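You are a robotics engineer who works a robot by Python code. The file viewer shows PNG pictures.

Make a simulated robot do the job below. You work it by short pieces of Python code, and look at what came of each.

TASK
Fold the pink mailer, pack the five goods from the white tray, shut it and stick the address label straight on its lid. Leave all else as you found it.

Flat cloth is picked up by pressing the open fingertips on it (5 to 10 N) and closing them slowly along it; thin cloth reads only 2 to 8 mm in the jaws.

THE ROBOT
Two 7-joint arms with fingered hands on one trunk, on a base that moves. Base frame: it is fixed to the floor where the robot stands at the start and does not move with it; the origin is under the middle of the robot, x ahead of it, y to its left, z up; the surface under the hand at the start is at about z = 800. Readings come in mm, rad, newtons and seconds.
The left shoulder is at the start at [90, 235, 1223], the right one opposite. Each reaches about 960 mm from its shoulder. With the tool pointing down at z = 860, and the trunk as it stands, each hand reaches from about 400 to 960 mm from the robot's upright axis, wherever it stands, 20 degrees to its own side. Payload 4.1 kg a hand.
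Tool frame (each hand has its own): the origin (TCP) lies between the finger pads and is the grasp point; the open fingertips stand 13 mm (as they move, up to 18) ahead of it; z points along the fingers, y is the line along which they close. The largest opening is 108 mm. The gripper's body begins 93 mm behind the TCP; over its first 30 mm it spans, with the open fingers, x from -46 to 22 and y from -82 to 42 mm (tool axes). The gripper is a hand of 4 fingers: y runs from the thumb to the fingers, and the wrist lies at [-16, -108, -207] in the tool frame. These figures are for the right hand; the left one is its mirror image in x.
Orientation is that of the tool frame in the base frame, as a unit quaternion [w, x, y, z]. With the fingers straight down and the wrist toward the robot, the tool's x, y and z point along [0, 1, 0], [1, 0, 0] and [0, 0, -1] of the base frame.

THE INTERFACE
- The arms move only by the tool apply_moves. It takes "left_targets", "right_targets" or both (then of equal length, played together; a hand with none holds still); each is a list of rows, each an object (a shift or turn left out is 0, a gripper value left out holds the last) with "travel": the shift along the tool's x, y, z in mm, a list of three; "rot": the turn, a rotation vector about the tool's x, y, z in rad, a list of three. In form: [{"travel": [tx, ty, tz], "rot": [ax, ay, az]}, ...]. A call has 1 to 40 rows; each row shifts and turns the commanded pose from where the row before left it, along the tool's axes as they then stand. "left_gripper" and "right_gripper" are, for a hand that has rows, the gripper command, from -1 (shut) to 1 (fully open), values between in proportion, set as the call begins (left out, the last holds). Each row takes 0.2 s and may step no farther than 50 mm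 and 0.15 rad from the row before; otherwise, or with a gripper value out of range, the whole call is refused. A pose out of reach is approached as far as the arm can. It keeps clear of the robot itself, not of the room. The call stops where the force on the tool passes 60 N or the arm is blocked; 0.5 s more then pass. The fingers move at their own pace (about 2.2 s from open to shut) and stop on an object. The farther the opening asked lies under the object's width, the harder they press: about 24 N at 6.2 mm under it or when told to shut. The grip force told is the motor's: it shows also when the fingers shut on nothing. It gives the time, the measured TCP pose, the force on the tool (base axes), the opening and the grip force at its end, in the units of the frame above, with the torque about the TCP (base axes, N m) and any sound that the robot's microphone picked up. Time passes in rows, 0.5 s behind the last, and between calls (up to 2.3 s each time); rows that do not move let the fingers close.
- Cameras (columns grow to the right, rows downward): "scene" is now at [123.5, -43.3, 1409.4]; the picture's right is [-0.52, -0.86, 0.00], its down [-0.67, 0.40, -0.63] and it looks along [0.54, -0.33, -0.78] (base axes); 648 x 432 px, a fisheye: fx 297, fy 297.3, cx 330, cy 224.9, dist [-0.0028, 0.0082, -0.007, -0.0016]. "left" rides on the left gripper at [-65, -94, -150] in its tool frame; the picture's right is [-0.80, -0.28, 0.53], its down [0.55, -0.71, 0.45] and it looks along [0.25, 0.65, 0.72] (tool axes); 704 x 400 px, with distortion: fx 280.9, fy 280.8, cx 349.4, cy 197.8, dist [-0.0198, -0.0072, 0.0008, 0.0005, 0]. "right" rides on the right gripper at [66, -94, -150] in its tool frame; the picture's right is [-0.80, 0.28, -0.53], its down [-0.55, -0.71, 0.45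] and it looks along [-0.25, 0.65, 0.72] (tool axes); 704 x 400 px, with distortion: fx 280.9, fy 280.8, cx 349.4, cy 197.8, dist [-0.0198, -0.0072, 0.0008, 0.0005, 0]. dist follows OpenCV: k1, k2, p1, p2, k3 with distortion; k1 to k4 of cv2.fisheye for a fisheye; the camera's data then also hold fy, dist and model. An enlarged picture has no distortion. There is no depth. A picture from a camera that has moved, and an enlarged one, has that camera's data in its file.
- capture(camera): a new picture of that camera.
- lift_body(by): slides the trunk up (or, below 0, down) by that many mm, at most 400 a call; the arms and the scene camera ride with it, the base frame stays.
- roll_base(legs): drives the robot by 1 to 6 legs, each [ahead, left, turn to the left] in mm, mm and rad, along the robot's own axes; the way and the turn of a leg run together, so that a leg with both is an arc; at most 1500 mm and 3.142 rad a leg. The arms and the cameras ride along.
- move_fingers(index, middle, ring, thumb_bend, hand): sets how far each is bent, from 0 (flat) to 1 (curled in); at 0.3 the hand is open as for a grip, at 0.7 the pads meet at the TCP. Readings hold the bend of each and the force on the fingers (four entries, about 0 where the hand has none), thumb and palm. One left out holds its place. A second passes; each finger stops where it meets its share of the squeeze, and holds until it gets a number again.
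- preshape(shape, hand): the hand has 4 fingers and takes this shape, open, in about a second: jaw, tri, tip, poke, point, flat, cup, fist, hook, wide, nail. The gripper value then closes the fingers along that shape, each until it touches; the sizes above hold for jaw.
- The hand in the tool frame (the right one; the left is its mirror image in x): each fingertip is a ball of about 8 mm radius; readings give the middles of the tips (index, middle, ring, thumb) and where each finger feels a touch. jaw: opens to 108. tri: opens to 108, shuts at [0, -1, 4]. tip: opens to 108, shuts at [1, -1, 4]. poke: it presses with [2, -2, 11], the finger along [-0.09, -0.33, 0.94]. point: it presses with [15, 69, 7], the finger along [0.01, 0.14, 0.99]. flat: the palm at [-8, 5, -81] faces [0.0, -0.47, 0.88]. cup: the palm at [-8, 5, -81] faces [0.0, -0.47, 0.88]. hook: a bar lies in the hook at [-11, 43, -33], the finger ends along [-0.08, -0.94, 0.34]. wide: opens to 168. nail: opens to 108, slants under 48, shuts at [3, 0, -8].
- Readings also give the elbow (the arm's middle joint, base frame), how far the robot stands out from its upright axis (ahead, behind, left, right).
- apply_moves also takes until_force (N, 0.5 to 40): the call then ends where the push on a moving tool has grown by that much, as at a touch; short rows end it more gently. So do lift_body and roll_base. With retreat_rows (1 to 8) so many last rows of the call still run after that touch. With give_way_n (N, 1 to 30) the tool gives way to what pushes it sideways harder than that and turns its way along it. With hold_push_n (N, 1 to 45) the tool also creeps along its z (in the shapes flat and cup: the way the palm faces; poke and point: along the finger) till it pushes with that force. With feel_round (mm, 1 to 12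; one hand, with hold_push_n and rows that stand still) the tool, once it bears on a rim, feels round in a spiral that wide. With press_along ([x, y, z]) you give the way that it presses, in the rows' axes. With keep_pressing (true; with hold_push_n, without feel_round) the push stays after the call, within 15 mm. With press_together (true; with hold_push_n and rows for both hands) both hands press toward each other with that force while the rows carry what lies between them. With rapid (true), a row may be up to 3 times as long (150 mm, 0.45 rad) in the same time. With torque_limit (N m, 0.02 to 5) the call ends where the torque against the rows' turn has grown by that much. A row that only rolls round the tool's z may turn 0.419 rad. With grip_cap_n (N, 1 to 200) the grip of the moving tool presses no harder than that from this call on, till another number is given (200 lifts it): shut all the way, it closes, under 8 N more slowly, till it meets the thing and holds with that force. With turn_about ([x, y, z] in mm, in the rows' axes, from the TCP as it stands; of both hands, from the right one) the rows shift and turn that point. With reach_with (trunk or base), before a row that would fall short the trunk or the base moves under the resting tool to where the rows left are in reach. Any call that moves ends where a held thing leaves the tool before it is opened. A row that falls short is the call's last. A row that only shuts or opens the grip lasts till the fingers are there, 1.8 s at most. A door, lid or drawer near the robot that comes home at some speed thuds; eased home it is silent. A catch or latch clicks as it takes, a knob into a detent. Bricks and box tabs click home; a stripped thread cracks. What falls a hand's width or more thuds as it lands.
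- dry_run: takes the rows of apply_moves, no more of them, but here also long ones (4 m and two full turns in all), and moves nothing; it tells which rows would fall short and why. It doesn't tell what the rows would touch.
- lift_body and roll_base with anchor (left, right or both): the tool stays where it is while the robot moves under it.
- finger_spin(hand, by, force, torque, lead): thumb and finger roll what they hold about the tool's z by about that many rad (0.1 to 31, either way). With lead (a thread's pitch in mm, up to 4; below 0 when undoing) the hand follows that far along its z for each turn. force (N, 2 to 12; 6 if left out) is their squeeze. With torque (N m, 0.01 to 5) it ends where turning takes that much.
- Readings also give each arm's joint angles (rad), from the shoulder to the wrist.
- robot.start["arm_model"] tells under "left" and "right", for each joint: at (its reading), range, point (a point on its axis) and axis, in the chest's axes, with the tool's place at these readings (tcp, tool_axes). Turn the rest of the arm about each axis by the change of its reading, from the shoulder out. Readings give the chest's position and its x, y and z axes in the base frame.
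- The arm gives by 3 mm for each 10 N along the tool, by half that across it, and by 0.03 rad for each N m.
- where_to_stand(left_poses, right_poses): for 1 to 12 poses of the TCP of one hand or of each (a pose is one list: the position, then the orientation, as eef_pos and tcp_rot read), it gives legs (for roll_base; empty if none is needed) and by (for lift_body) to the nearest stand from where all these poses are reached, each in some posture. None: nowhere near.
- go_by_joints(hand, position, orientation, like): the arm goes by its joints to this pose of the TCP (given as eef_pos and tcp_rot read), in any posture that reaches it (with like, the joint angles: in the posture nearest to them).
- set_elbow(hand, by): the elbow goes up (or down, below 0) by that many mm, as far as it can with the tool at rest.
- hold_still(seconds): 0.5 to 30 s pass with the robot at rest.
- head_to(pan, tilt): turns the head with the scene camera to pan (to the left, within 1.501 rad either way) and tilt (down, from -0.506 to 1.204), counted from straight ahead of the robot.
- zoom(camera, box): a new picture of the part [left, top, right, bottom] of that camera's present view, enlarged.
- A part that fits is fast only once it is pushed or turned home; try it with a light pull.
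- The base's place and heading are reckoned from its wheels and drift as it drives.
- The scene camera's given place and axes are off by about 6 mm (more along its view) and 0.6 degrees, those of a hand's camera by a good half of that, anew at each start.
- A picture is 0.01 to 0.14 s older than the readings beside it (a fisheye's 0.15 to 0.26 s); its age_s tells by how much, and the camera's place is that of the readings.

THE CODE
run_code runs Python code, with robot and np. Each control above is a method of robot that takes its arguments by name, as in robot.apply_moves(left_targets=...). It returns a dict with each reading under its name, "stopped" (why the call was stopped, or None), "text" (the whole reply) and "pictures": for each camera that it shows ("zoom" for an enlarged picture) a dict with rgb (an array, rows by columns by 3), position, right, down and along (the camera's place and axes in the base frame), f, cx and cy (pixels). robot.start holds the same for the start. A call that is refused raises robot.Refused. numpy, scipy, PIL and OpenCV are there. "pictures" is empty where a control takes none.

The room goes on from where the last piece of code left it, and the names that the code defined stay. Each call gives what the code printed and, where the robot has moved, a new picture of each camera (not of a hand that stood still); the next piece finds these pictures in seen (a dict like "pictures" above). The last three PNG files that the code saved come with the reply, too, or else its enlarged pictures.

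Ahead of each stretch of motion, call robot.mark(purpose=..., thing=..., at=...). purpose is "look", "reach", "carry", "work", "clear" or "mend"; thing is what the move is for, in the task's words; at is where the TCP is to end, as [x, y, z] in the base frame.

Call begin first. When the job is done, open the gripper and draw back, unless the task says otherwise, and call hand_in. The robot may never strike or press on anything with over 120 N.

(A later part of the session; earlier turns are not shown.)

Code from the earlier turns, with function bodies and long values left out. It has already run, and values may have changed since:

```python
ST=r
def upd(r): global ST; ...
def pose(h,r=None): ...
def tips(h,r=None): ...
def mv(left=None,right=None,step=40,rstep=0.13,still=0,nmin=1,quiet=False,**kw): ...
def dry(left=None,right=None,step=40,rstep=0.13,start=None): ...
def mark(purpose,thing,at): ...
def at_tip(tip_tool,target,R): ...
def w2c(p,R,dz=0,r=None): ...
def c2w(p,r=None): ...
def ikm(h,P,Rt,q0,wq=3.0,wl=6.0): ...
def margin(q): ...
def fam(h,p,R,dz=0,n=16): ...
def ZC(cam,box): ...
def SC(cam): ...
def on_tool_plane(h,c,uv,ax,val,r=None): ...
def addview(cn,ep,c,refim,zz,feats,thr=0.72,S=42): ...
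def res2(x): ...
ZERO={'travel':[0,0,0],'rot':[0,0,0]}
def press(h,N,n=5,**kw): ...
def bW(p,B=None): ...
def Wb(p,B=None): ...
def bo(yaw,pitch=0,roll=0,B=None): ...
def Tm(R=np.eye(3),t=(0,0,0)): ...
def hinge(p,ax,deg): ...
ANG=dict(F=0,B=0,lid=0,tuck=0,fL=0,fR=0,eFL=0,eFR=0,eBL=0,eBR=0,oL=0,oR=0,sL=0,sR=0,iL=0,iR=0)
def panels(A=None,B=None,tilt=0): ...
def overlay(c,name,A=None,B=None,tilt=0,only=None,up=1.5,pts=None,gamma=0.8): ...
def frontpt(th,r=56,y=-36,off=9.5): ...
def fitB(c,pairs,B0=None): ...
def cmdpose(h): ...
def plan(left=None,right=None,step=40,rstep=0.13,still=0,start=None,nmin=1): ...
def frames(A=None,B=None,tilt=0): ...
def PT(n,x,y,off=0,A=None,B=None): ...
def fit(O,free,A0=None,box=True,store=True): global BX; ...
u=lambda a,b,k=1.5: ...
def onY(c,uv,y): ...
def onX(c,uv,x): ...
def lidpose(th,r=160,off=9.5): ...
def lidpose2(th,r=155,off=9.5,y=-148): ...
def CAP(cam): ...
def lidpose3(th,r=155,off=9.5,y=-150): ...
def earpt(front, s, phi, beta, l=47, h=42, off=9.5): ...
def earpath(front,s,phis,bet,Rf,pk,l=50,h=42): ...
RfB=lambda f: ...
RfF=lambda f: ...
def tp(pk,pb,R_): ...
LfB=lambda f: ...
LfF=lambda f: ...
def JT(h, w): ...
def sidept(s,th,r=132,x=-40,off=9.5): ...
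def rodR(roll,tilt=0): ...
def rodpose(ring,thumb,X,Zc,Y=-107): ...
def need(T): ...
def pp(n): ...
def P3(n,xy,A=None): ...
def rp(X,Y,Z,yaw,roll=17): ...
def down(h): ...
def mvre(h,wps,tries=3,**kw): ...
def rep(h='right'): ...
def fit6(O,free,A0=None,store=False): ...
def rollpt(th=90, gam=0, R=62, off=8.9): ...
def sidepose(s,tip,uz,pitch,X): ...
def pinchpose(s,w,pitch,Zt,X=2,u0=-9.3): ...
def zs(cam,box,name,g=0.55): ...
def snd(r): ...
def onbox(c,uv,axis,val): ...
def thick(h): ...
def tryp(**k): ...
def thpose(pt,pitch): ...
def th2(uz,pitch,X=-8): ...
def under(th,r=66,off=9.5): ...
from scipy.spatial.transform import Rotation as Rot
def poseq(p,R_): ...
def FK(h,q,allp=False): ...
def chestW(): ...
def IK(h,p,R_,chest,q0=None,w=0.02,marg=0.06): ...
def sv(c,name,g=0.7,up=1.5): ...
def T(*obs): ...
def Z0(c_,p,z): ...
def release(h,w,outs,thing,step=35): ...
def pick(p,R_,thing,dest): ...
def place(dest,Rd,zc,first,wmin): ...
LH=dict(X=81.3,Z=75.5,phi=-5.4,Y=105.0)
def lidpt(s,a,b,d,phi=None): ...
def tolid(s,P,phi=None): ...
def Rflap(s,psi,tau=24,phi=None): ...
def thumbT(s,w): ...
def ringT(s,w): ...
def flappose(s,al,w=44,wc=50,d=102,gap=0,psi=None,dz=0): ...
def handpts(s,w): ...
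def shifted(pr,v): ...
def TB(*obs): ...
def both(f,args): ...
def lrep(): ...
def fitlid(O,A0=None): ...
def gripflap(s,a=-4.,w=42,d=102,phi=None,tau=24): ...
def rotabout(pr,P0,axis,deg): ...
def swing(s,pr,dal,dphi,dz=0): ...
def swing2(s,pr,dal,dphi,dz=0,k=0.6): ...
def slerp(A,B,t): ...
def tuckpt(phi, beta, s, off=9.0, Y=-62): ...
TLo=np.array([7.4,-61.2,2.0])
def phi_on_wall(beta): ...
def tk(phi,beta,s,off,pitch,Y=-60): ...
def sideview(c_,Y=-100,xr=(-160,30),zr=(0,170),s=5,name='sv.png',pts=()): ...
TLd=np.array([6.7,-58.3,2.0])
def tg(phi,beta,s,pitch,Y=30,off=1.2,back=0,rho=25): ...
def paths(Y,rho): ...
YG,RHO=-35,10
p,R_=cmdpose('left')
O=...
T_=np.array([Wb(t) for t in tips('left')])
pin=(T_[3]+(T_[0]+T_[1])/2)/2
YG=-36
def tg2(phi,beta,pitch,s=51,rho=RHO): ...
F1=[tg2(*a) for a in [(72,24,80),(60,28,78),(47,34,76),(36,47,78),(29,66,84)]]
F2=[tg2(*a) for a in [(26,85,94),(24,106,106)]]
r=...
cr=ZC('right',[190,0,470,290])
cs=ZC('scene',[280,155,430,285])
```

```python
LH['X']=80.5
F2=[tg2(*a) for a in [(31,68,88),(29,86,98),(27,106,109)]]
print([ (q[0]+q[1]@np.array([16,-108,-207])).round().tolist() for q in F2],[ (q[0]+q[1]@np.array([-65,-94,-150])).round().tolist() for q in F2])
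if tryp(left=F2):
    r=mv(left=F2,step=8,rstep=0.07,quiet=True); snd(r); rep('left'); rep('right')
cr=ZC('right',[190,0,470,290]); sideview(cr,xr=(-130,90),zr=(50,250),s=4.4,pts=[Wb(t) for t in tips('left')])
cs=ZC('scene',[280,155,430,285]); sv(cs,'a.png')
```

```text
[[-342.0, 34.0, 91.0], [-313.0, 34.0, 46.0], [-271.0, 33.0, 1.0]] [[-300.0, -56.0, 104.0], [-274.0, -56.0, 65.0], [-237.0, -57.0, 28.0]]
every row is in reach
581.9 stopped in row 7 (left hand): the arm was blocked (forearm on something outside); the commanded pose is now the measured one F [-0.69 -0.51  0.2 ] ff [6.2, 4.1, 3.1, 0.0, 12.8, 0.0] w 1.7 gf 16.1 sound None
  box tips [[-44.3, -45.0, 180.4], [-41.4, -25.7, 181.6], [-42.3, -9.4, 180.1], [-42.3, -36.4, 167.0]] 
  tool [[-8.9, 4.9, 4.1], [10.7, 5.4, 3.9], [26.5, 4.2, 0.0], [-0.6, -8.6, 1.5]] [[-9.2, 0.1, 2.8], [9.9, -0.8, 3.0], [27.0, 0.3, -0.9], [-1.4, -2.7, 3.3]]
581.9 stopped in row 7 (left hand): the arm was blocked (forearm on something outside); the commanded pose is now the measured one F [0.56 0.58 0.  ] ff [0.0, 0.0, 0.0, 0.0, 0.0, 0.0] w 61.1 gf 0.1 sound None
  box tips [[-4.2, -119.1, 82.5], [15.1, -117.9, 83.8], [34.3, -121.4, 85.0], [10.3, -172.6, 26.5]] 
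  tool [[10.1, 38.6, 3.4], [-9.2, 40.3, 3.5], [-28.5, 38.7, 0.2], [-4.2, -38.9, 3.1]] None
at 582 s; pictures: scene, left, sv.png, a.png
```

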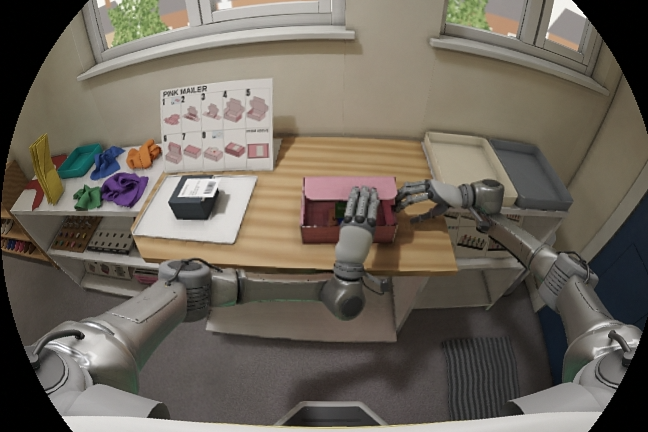

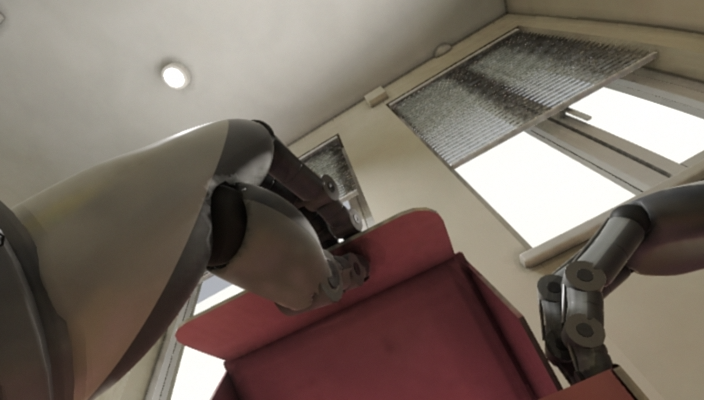

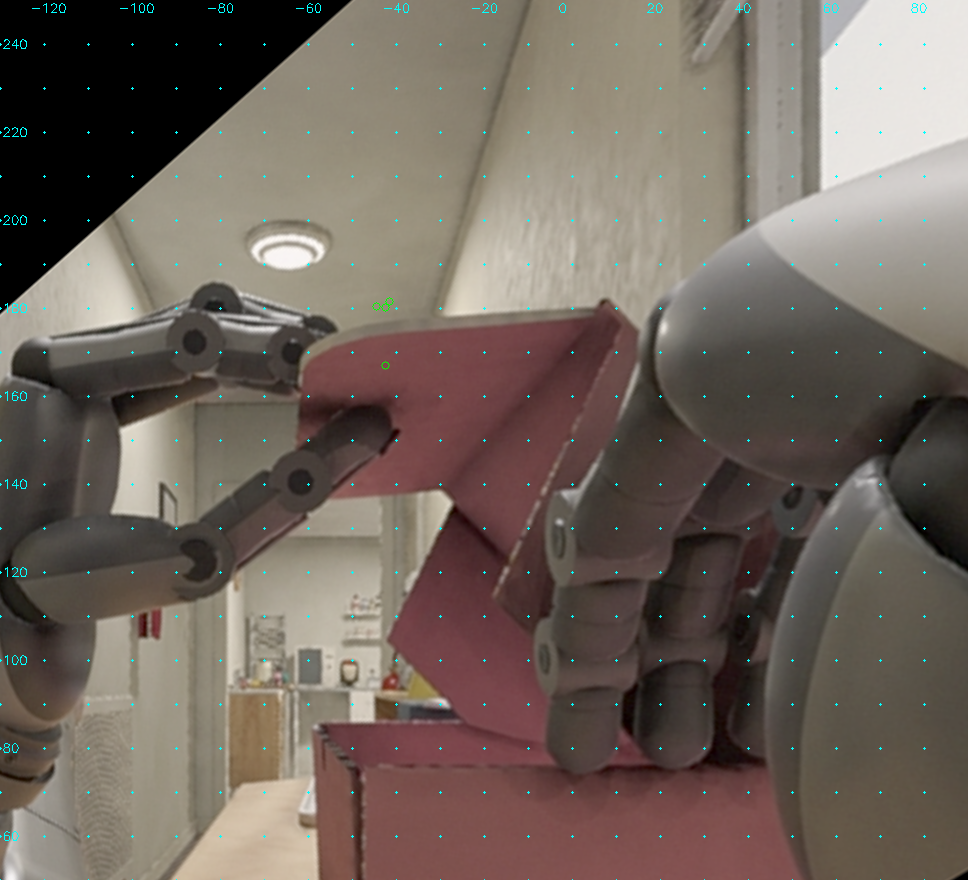

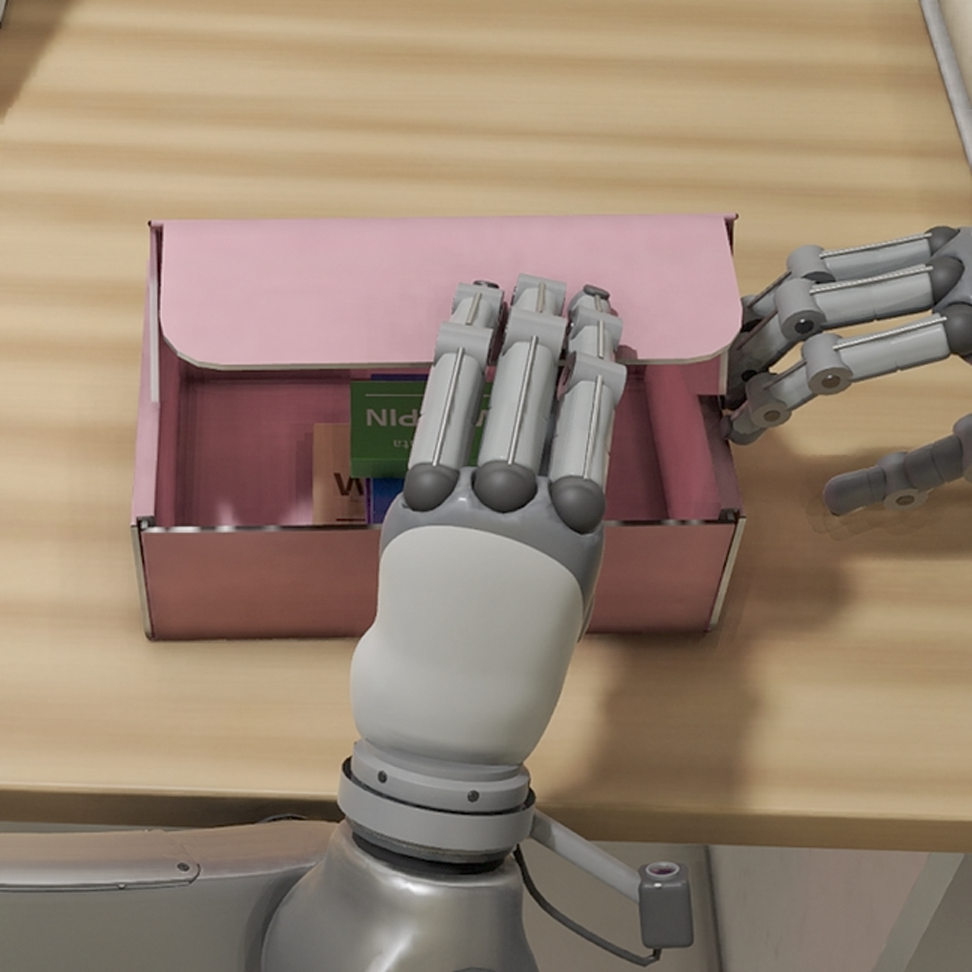

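```python
print(r['text'][:1800])
O=[(cs,'base',(-74.5,117),u(150,637)),(cs,'base',(-74.5,-117),u(711,630)),(cs,'oL',(-75,188.5),u(131,522)),(cs,'oR',(-75,-188.5),u(745,515)),
   (cs,'lid',(291.5,106),u(149,222)),(cs,'lid',(291.5,-106),u(737,215)),(cs,'tuck',(358,84),u(205,364)),(cs,'tuck',(358,-84),u(690,361)),(cs,'F',(-147,112),u(143,530)),(cs,'F',(-147,-112),u(733,522))]
fit(O,['F','lid','tuck'],dict(lid=42,tuck=52))
q,e,a,pts=IK('left',*pose('left'),chestW()[0]); print([p.round().tolist() for p in pts[3:]])
print([Wb(t).round(1).tolist() for t in tips('right')])
```

```text
time: 581.9
left_eef_pos: [331.1, -399.3, 975.0]
left_tcp_rot: [0.658, 0.535, 0.316, 0.425]
left_contact_force: [-0.8, -0.3, 0.2]
left_torque: [0.08, 0.03, 0.02]
left_gripper_width: 1.7
left_gripper_force: 16.1
left_shape: jaw
left_bend: [0.71, 0.71, 0.71, 0.68]
left_finger forces: [6.2, 4.1, 3.1, 0.0, 12.8, 0.0]
left_fingertips: [[-8.9, 4.9, 4.1], [10.7, 5.4, 3.9], [26.5, 4.2, 0.0], [-0.6, -8.6, 1.5]]
left_touch: [[-9.2, 0.1, 2.8], [9.9, -0.8, 3.0], [27.0, 0.3, -0.9], [-1.4, -2.7, 3.3]]
left_joint angles: [0.803, 0.284, -1.501, 1.281, -1.653, -1.618, 2.149]
left_elbow: [212.4, 9.7, 946.4]
right_eef_pos: [348.5, -521.9, 856.9]
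right_tcp_rot: [0.06, 0.132, 0.909, 0.391]
right_contact_force: [0.7, 0.4, 0.0]
right_torque: [0.01, 0.02, 0.0]
right_gripper_width: 61.1
right_gripper_force: 0.1
right_shape: jaw
right_bend: [0.48, 0.47, 0.47, 0.48]
right_finger forces: [0.0, 0.0, 0.0, 0.0, 0.0, 0.0]
right_fingertips: [[10.1, 38.6, 3.4], [-9.2, 40.3, 3.5], [-28.5, 38.7, 0.2], [-4.2, -38.9, 3.1]]
right_joint angles: [0.688, 0.752, -0.888, 0.922, -0.447, 1.326, 1.183]
right_elbow: [-29.5, -684.1, 1001.8]
left joints allow a turn about the tool's z of: [4.538, -1.047]
the left forearm leant on something, up to 18 N
trunk travel left (down, up): [-711.0, 229.0]
robot x, y, heading: [-216.6, -161.4, -0.276]
stands out: [699.0, 289.0, 353.0, 533.0]
chest position: [-210.3, -164.3, 1203.9]
chest axes: [[0.9612, -0.2759, -0.004], [0.2759, 0.9612, 0.0013], [0.0034, -0.0023, 1.0]]
head pan, tilt: [0.0, 0.85]
stops so far: 1
stopped in row 7 (left hand): the arm was blocked (forearm on something outside); the commanded pose is now the measured one
{'F': 87.0, 'lid': 42.6, 'tuck': 55.1} box [-62.9  17.5   0.8] res [1.9 0.1 2.7 3.5 1.1 0.7 0.8 3.6 0.6 1.3]
[[-364.0, 335.0, 147.0], [-316.0, 258.0, 85.0], [-307.0, 33.0, 23.0], [-273.0, 25.0, 65.0]]
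[[-34.9, -120.8, 82.5], [-15.6, -120.0, 83.8], [3.6, -124.0, 85.0], [-21.6, -174.6, 26.5]]
at 582 s; pictures: none, as the robot has not moved
```

```python
LH['X']=74.5
p,R_=cmdpose('left')
def tk(phi,beta,s,off,pitch,Y=-52): return tp(TLd,tuckpt(phi,beta,s,off,Y),bo(-8,pitch))
w0=(p+[-22,0,2],slerp(R_,bo(-8,10),0.05))
out=[w0,(bW((-122,-36,180)),slerp(R_,bo(-8,10),0.25)),tp(TLo,(-135,-42,165),slerp(R_,bo(-8,10),0.5)),tp(TLo,(-112,-50,205),bo(-8,20)),tk(43,55,52,22,2)]
PU=[tk(*a) for a in [(44,55,52,11.5,2),(52,57,52,11,2),(55,68,51,10,5),(56,82,50,9.3,12),(56,93,49,9,20),(57,101,48,9,27)]]
DN=[tk(*a) for a in [(63,100,48,9,31),(68,97,47,9,34)]]
for w in out+PU+DN: print(Wb(w[0]+w[1]@TLd).round().tolist(),end='')
print()
if tryp(left=out+PU+DN):
    mark('work','right wall of the mailer, held down',cmdpose('right')[0])
    r=upd(robot.apply_moves(right_targets=[ZERO]*5,hold_push_n=20,keep_pressing=True,press_along=down('right'))); rep('right')
    mark('reach',"front flap of the lid",out[-1][0])
    a=plan(left=out,step=25,rstep=0.11); a['left_targets']=[ZERO]*2+a['left_targets']
    r=upd(robot.apply_moves(**a,left_gripper=1,grip_cap_n=200)); snd(r); print(r['stopped'],[l for l in r['text'].split('\n') if 'leant' in l]); rep('left')
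cr=ZC('right',[190,0,470,290]); sideview(cr,xr=(-140,80),zr=(50,250),s=4.4,pts=[Wb(t) for t in tips('left')])
cs=ZC('scene',[280,155,430,285]); sv(cs,'a.png')
```

```text
[-84.0, -29.0, 120.0][-129.0, -27.0, 122.0][-134.0, -43.0, 167.0][-109.0, -51.0, 206.0][-77.0, -52.0, 194.0][-78.0, -52.0, 181.0][-91.0, -52.0, 156.0][-90.0, -52.0, 137.0][-84.0, -52.0, 124.0][-77.0, -52.0, 117.0][-71.0, -52.0, 111.0][-75.0, -52.0, 96.0][-78.0, -52.0, 85.0]
every row is in reach
583.4 None F [-1.29 -2.03 19.6 ] ff [6.1, 13.5, 0.0, 0.0, 0.0, 0.0] w 66.5 gf 0.1 sound None
  box tips [[-34.7, -120.1, 79.3], [-14.7, -119.0, 82.4], [3.4, -126.4, 81.4], [-21.5, -175.2, 21.2]] 
  tool [[9.8, 41.0, 5.3], [-10.2, 44.2, 4.5], [-28.5, 38.7, 0.2], [-4.2, -38.9, 3.1]] [[12.3, 42.6, 11.6], [-6.1, 43.7, 12.8], None, None]
None []
590.0 None F [ 0.47 -0.18 -0.5 ] ff [0.0, 0.0, 0.0, 0.0, 0.0, 0.0] w 105.7 gf 0.2 sound None
  box tips [[39.1, -81.8, 196.9], [43.3, -63.9, 196.4], [45.5, -47.2, 199.5], [-80.2, -49.4, 194.3]] 
  tool [[-8.9, 60.9, 3.4], [9.5, 62.6, 4.0], [26.3, 62.5, 0.9], [6.5, -61.8, 2.0]] None
at 590 s; pictures: scene, left, sv.png, a.png
```

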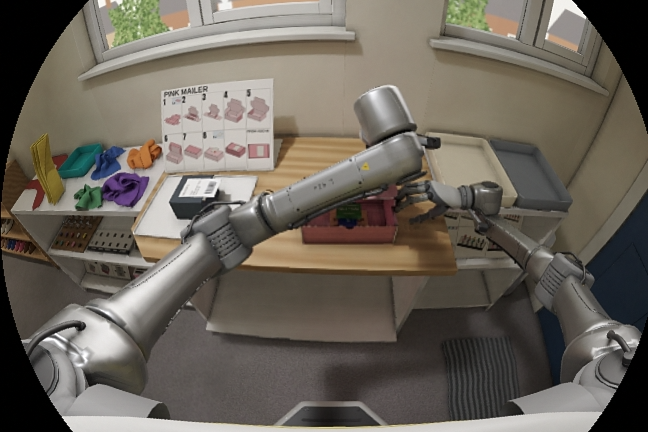

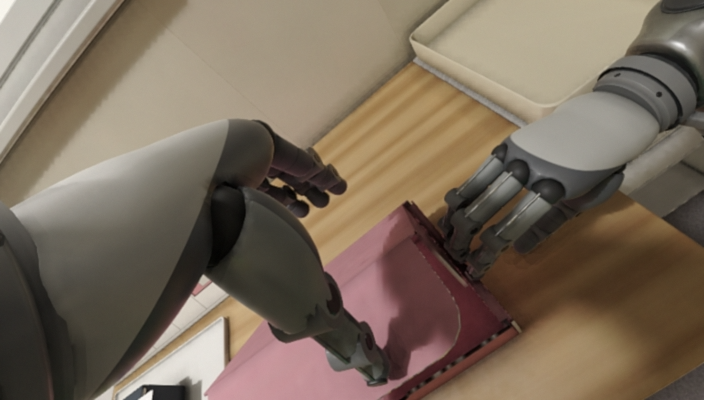

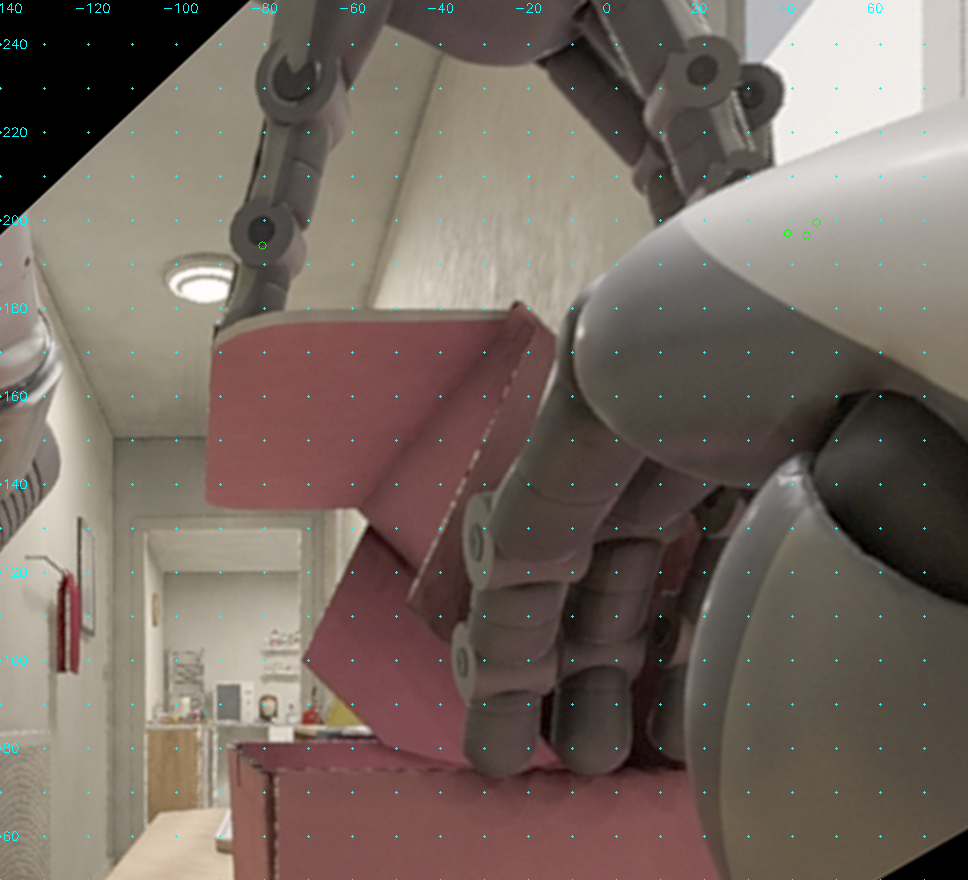

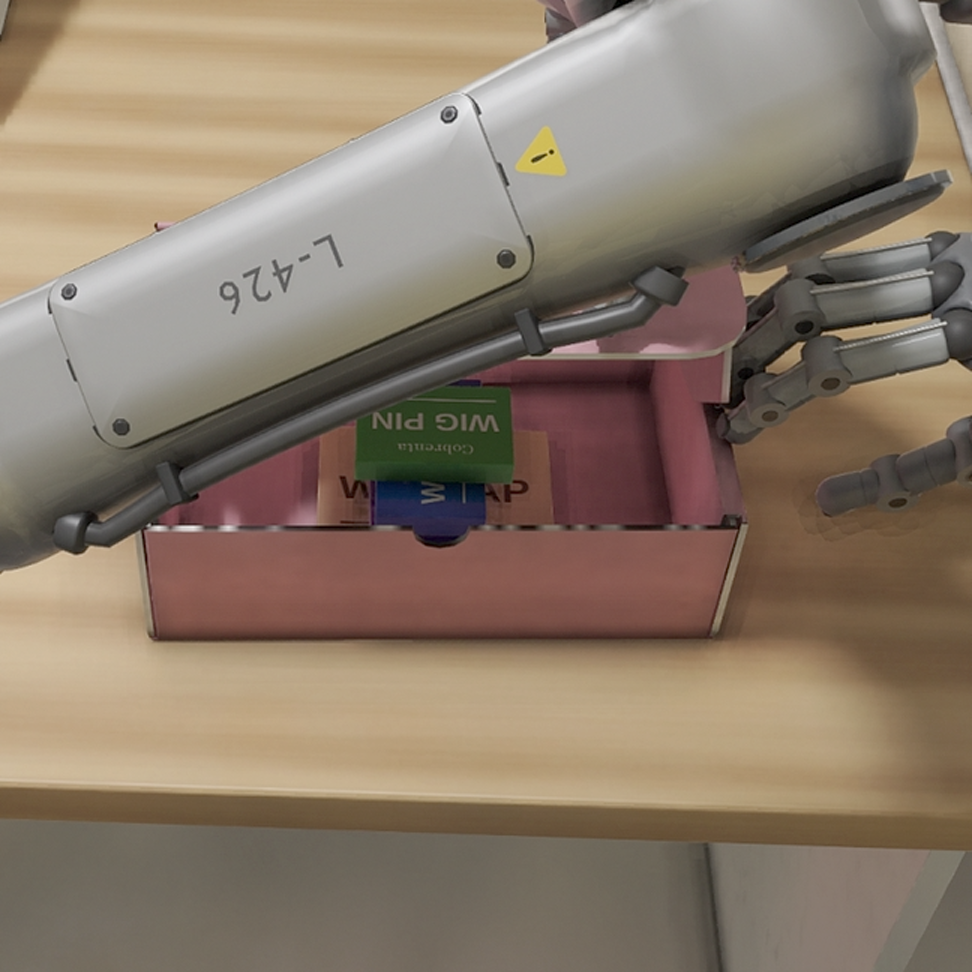

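```python
PU=[tk(*a) for a in [(45,46,53,11.5,1),(52,48,53,11,0),(55,58,53,10,0),(56,70,52,9.3,3),(56,82,51,9,8),(56,93,50,8.7,15),(57,102,49,8.7,22)]]
DN=[tk(*a) for a in [(63,100,48,9,27),(68,97,47,9,31)]]
mark('work',"front flap of the lid, into the box",PU[-1][0])
if tryp(left=PU+DN):
    r=mv(left=PU,step=8,quiet=True); snd(r); rep('left'); rep('right')
cr=ZC('right',[190,40,430,290]); sideview(cr,xr=(-140,40),zr=(40,200),s=5.2,pts=[Wb(t) for t in tips('left')])
cl=ZC('left',[330,200,560,400]); sv(cl,'c.png')
```

```text
every row is in reach
592.9 None F [-4.13  0.27  1.4 ] ff [0.0, 0.1, 0.0, 0.0, 3.6, 0.0] w 99.8 gf 0.1 sound None
  box tips [[34.6, -83.4, 154.5], [38.9, -65.4, 154.5], [39.9, -48.6, 157.3], [-76.1, -52.2, 111.7]] 
  tool [[-8.9, 60.9, 3.4], [9.5, 62.6, 4.0], [26.3, 62.5, 0.9], [6.8, -60.7, 0.6]] [None, None, None, [8.3, -55.3, 6.1]]
592.9 None F [ 0.4   1.88 19.9 ] ff [0.0, 20.2, 0.0, 0.0, 0.1, 0.0] w 60.8 gf 0.2 sound None
  box tips [[-34.3, -120.7, 82.2], [-15.0, -120.1, 82.5], [2.9, -123.7, 85.7], [-21.7, -172.6, 25.5]] 
  tool [[8.8, 37.9, 3.6], [-10.4, 38.6, 4.4], [-28.5, 38.7, 0.2], [-4.2, -38.9, 3.1]] [None, [-6.1, 38.1, 12.7], None, None]
at 594 s; pictures: scene, left, sv.png, c.png
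```

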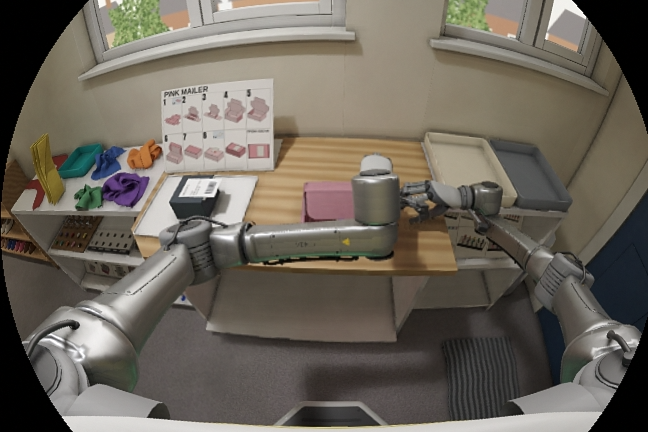

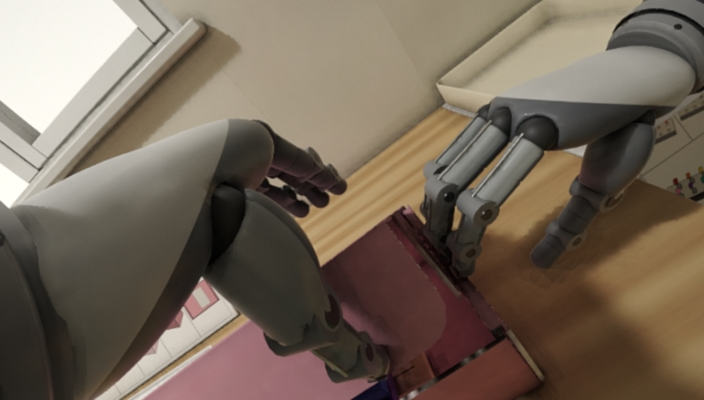

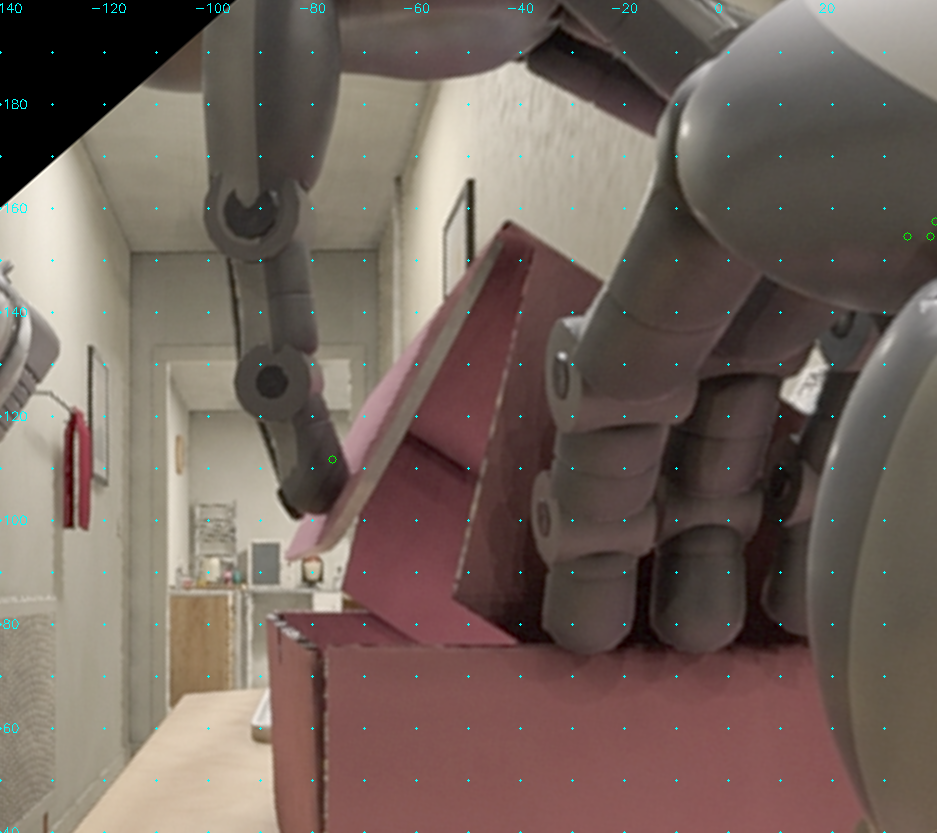

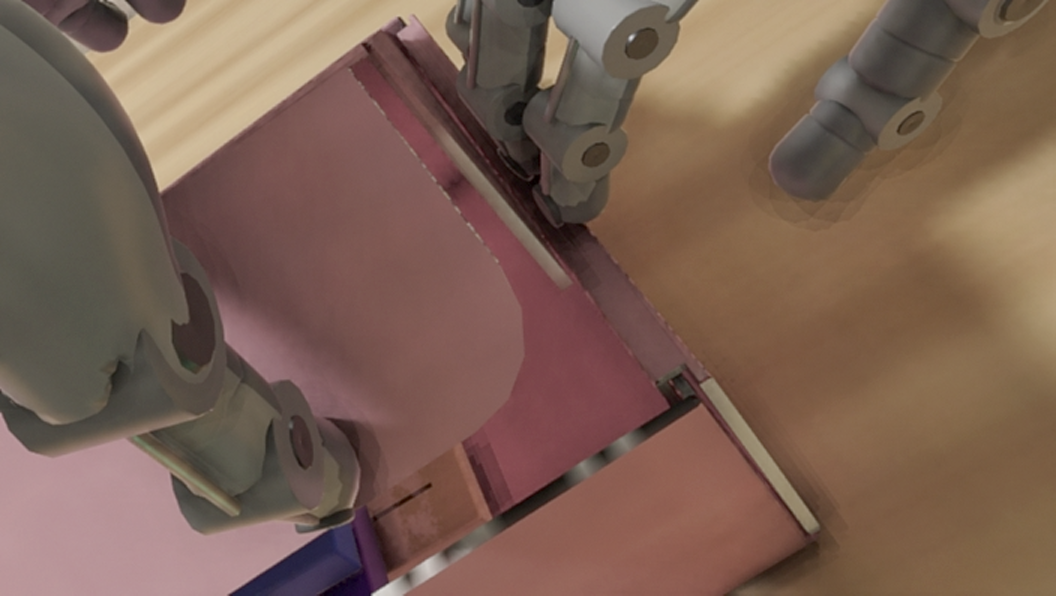

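```python
TLn=np.array(ST['left_fingertips'][3]); print(Wb(cmdpose('left')[0]+cmdpose('left')[1]@TLn))
def thp(x,z,pitch,Y=-52): return tp(TLn,(x,Y,z),bo(-8,pitch))
DN=[thp(-71.5,103,24),thp(-71.5,94,26),thp(-73.5,85,28)]
if tryp(left=DN+[thp(-90,88,10),thp(-100,88,0)]):
    r=mv(left=DN,step=6,until_force=7,quiet=True); snd(r); rep('left')
cr=ZC('right',[190,40,430,290]); sideview(cr,xr=(-140,40),zr=(40,200),s=5.2,pts=[Wb(t) for t in tips('left')])
cl=ZC('left',[330,200,560,400]); sv(cl,'c.png')
```

```text
[-75.02 -52.33 110.82]
every row is in reach
597.1 None F [-3.05  0.48  1.3 ] ff [0.1, 0.1, 0.0, 0.0, 2.6, 0.1] w 99.6 gf 0.2 sound None
  box tips [[31.0, -81.3, 139.8], [35.3, -63.4, 140.0], [36.1, -46.5, 142.7], [-74.3, -50.8, 84.9]] 
  tool [[-8.9, 60.9, 3.4], [9.5, 62.6, 4.0], [26.3, 62.5, 0.9], [6.8, -60.7, 0.6]] [None, None, None, [8.3, -54.9, 5.8]]
at 598 s; pictures: scene, left, sv.png, c.png
```

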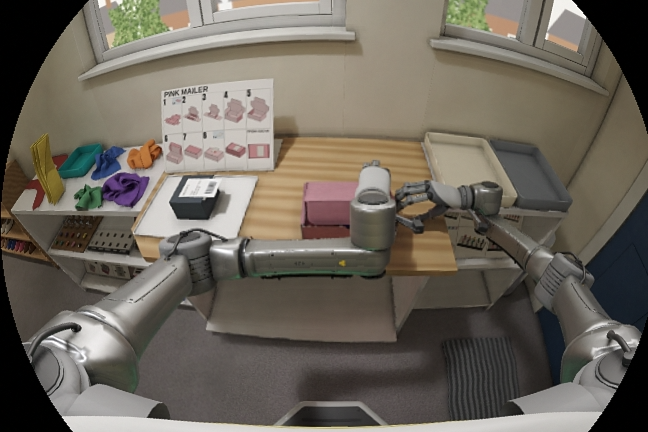

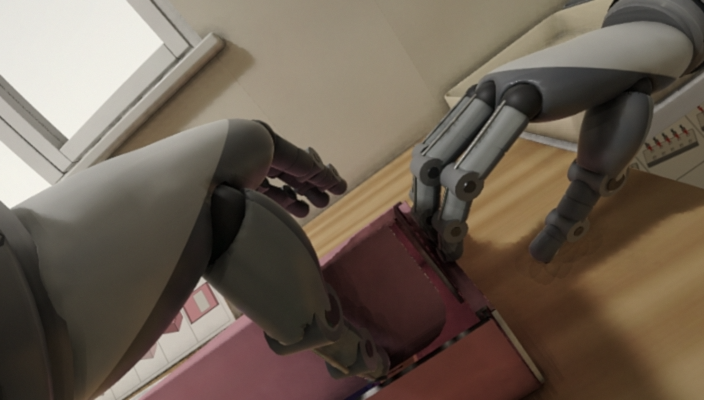

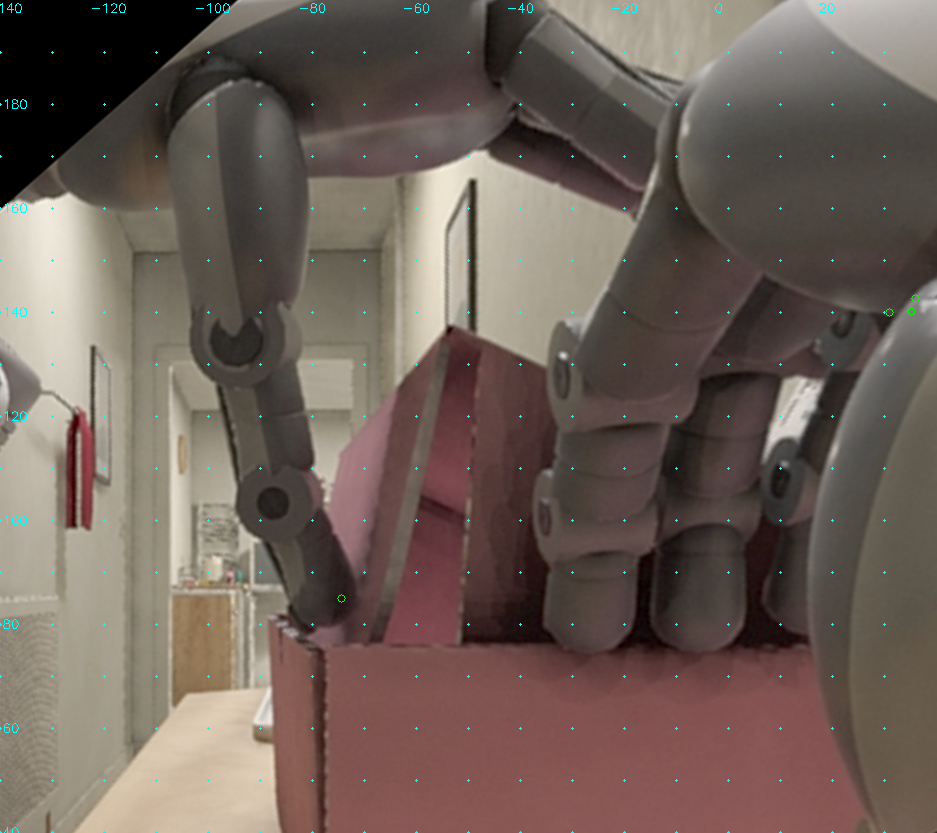

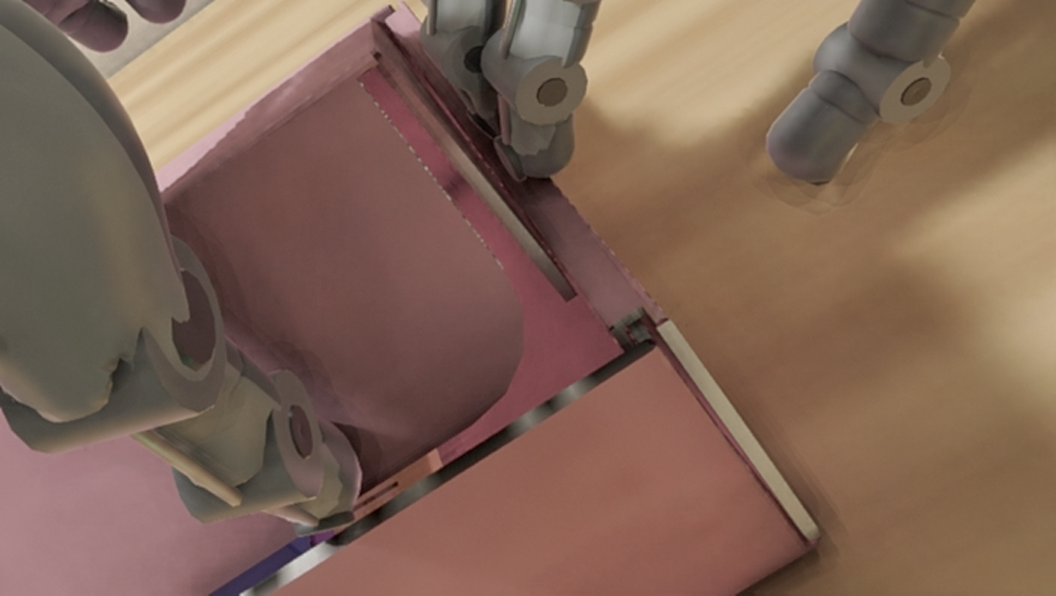

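```python
mark('work',"lid of the pink mailer, shut",bW((-60,-58,88)))
r=upd(robot.move_fingers(index=0.56,middle=0.56,ring=0.56,hand='left')); rep('left')
TLn=np.array(ST['left_fingertips'][3]); FLn=np.array(ST['left_fingertips'][:2]).mean(0)
def fp(x,z,pitch,Y=-62): return tp(FLn,(x,Y,z),bo(-6,pitch))
CL=[thp(-76,86.5,20),thp(-79,88,12),fp(-12,96,4),fp(-30,87.5,-1)]
print([Wb(q[0]+q[1]@FLn).round(1).tolist() for q in CL],[Wb(q[0]+q[1]@TLn).round(1).tolist() for q in CL])
if tryp(left=CL):
    r=mv(left=CL,step=6,rstep=0.07,until_force=18,quiet=True); snd(r); rep('left'); rep('right')
cr=ZC('right',[190,40,430,290]); sideview(cr,xr=(-140,40),zr=(40,200),s=5.2,pts=[Wb(t) for t in tips('left')])
cl=ZC('left',[300,160,560,400]); sv(cl,'c.png')
```

```text
599.4 None F [-3.02 -1.8   1.3 ] ff [0.0, 0.1, 0.1, 0.1, 2.5, 0.0] w 85.3 gf 1.1 sound None
  box tips [[14.2, -81.0, 125.1], [4.5, -58.3, 123.6], [6.2, -41.6, 126.6], [-74.1, -51.0, 84.6]] 
  tool [[-11.0, 39.1, 8.2], [10.2, 27.2, 3.4], [26.9, 28.1, 0.4], [6.8, -60.7, 0.6]] [None, None, None, [7.6, -55.2, 6.1]]
[[12.1, -71.7, 113.7], [12.0, -72.1, 102.4], [-12.0, -62.0, 96.0], [-30.0, -62.0, 87.5]] [[-76.0, -52.0, 86.5], [-79.0, -52.0, 88.0], [-104.7, -45.0, 94.6], [-122.5, -45.0, 94.3]]
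every row is in reach
602.5 None F [0.8  0.12 2.1 ] ff [0.0, 2.4, 0.0, 0.0, 0.0, 0.1] w 72.9 gf 1.0 sound None
  box tips [[-34.7, -72.2, 89.9], [-35.5, -53.1, 90.1], [-32.5, -35.8, 95.1], [-119.4, -46.8, 93.2]] 
  tool [[-9.7, 29.3, 4.9], [9.2, 26.6, 4.8], [26.7, 27.8, -0.1], [7.0, -57.5, 2.4]] [None, [12.7, 25.0, 13.6], None, None]
602.5 None F [-0.25  3.78 21.4 ] ff [0.0, 21.2, 0.0, 0.0, 0.1, 0.1] w 60.8 gf 0.0 sound None
  box tips [[-34.0, -120.2, 82.5], [-15.5, -119.6, 82.1], [3.1, -123.2, 86.0], [-21.4, -172.1, 25.8]] 
  tool [[8.8, 37.9, 3.6], [-9.7, 38.1, 4.9], [-28.5, 38.7, 0.2], [-4.2, -38.9, 3.1]] [None, [-6.4, 37.4, 13.2], None, None]
at 602 s; pictures: scene, left, sv.png, c.png
```

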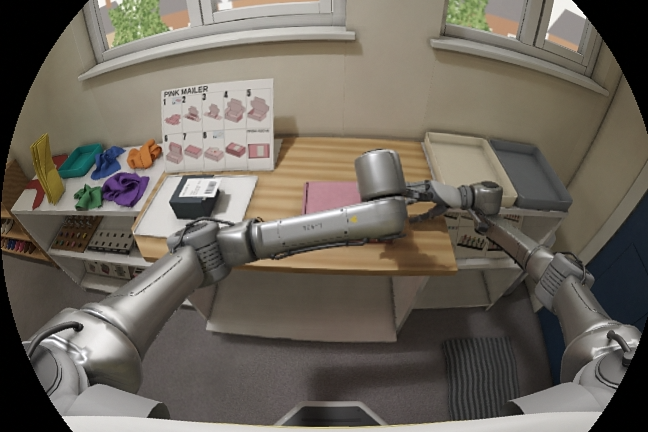

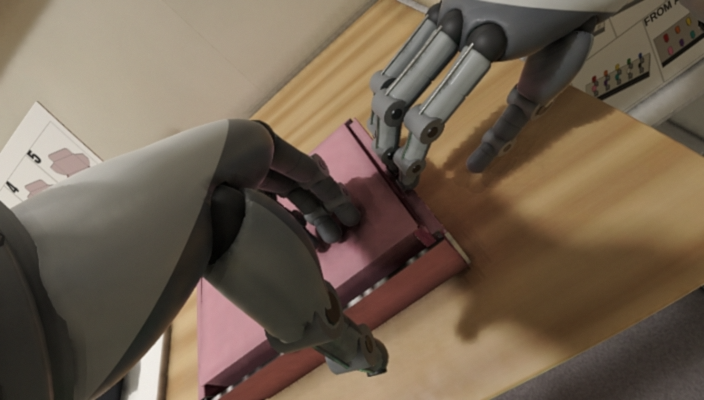

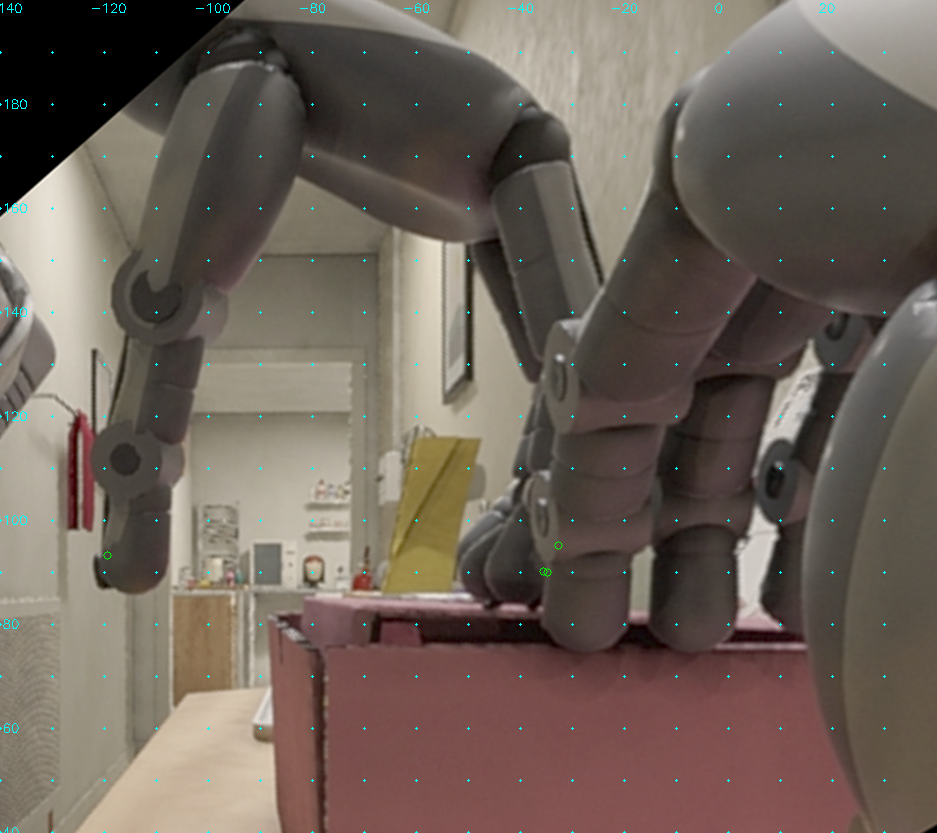

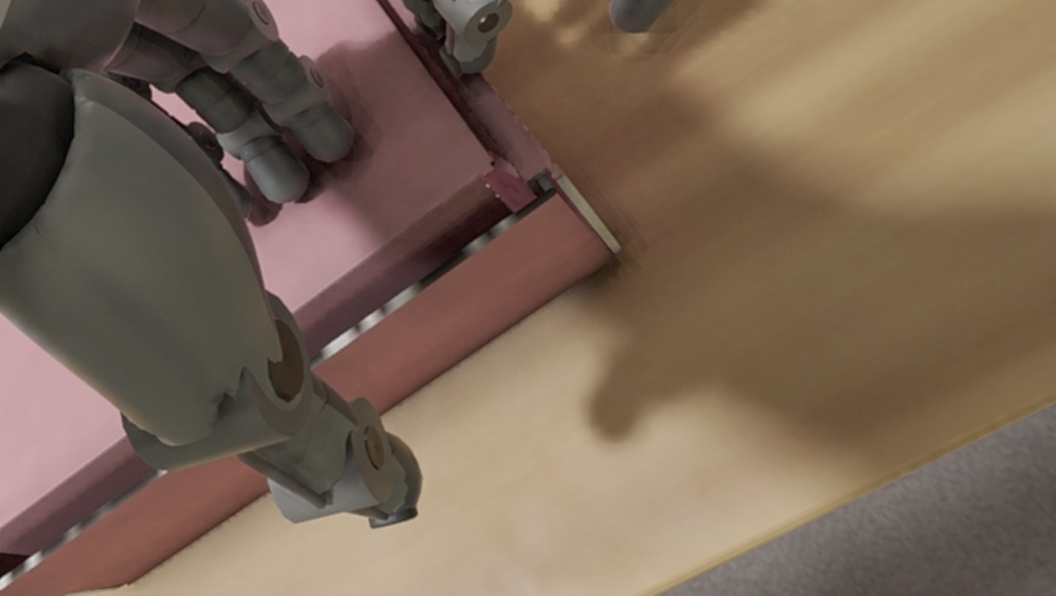

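```python
p,R_=cmdpose('left')
r=mv(left=[(p+[0,0,-6.5],R_)],step=2.5,until_force=9,quiet=True); snd(r); rep('left')
cr=ZC('right',[200,110,400,270]); sideview(cr,Y=-106,xr=(-100,20),zr=(55,115),s=8,pts=[Wb(t) for t in tips('left')])
cl=ZC('left',[300,160,560,400]); sv(cl,'c.png')
```

```text
603.5 None F [0.58 0.17 3.2 ] ff [2.7, 0.2, 0.0, 0.0, 0.0, 0.0] w 66.7 gf 1.7 sound None
  box tips [[-38.4, -69.5, 81.8], [-33.2, -52.2, 82.1], [-30.6, -36.3, 87.2], [-117.5, -47.0, 85.3]] 
  tool [[-7.1, 23.5, 5.2], [10.6, 26.9, 4.9], [26.7, 27.8, -0.1], [7.0, -57.5, 2.4]] [[-11.4, 24.2, 12.8], None, None, None]
at 604 s; pictures: scene, left, sv.png, c.png
```

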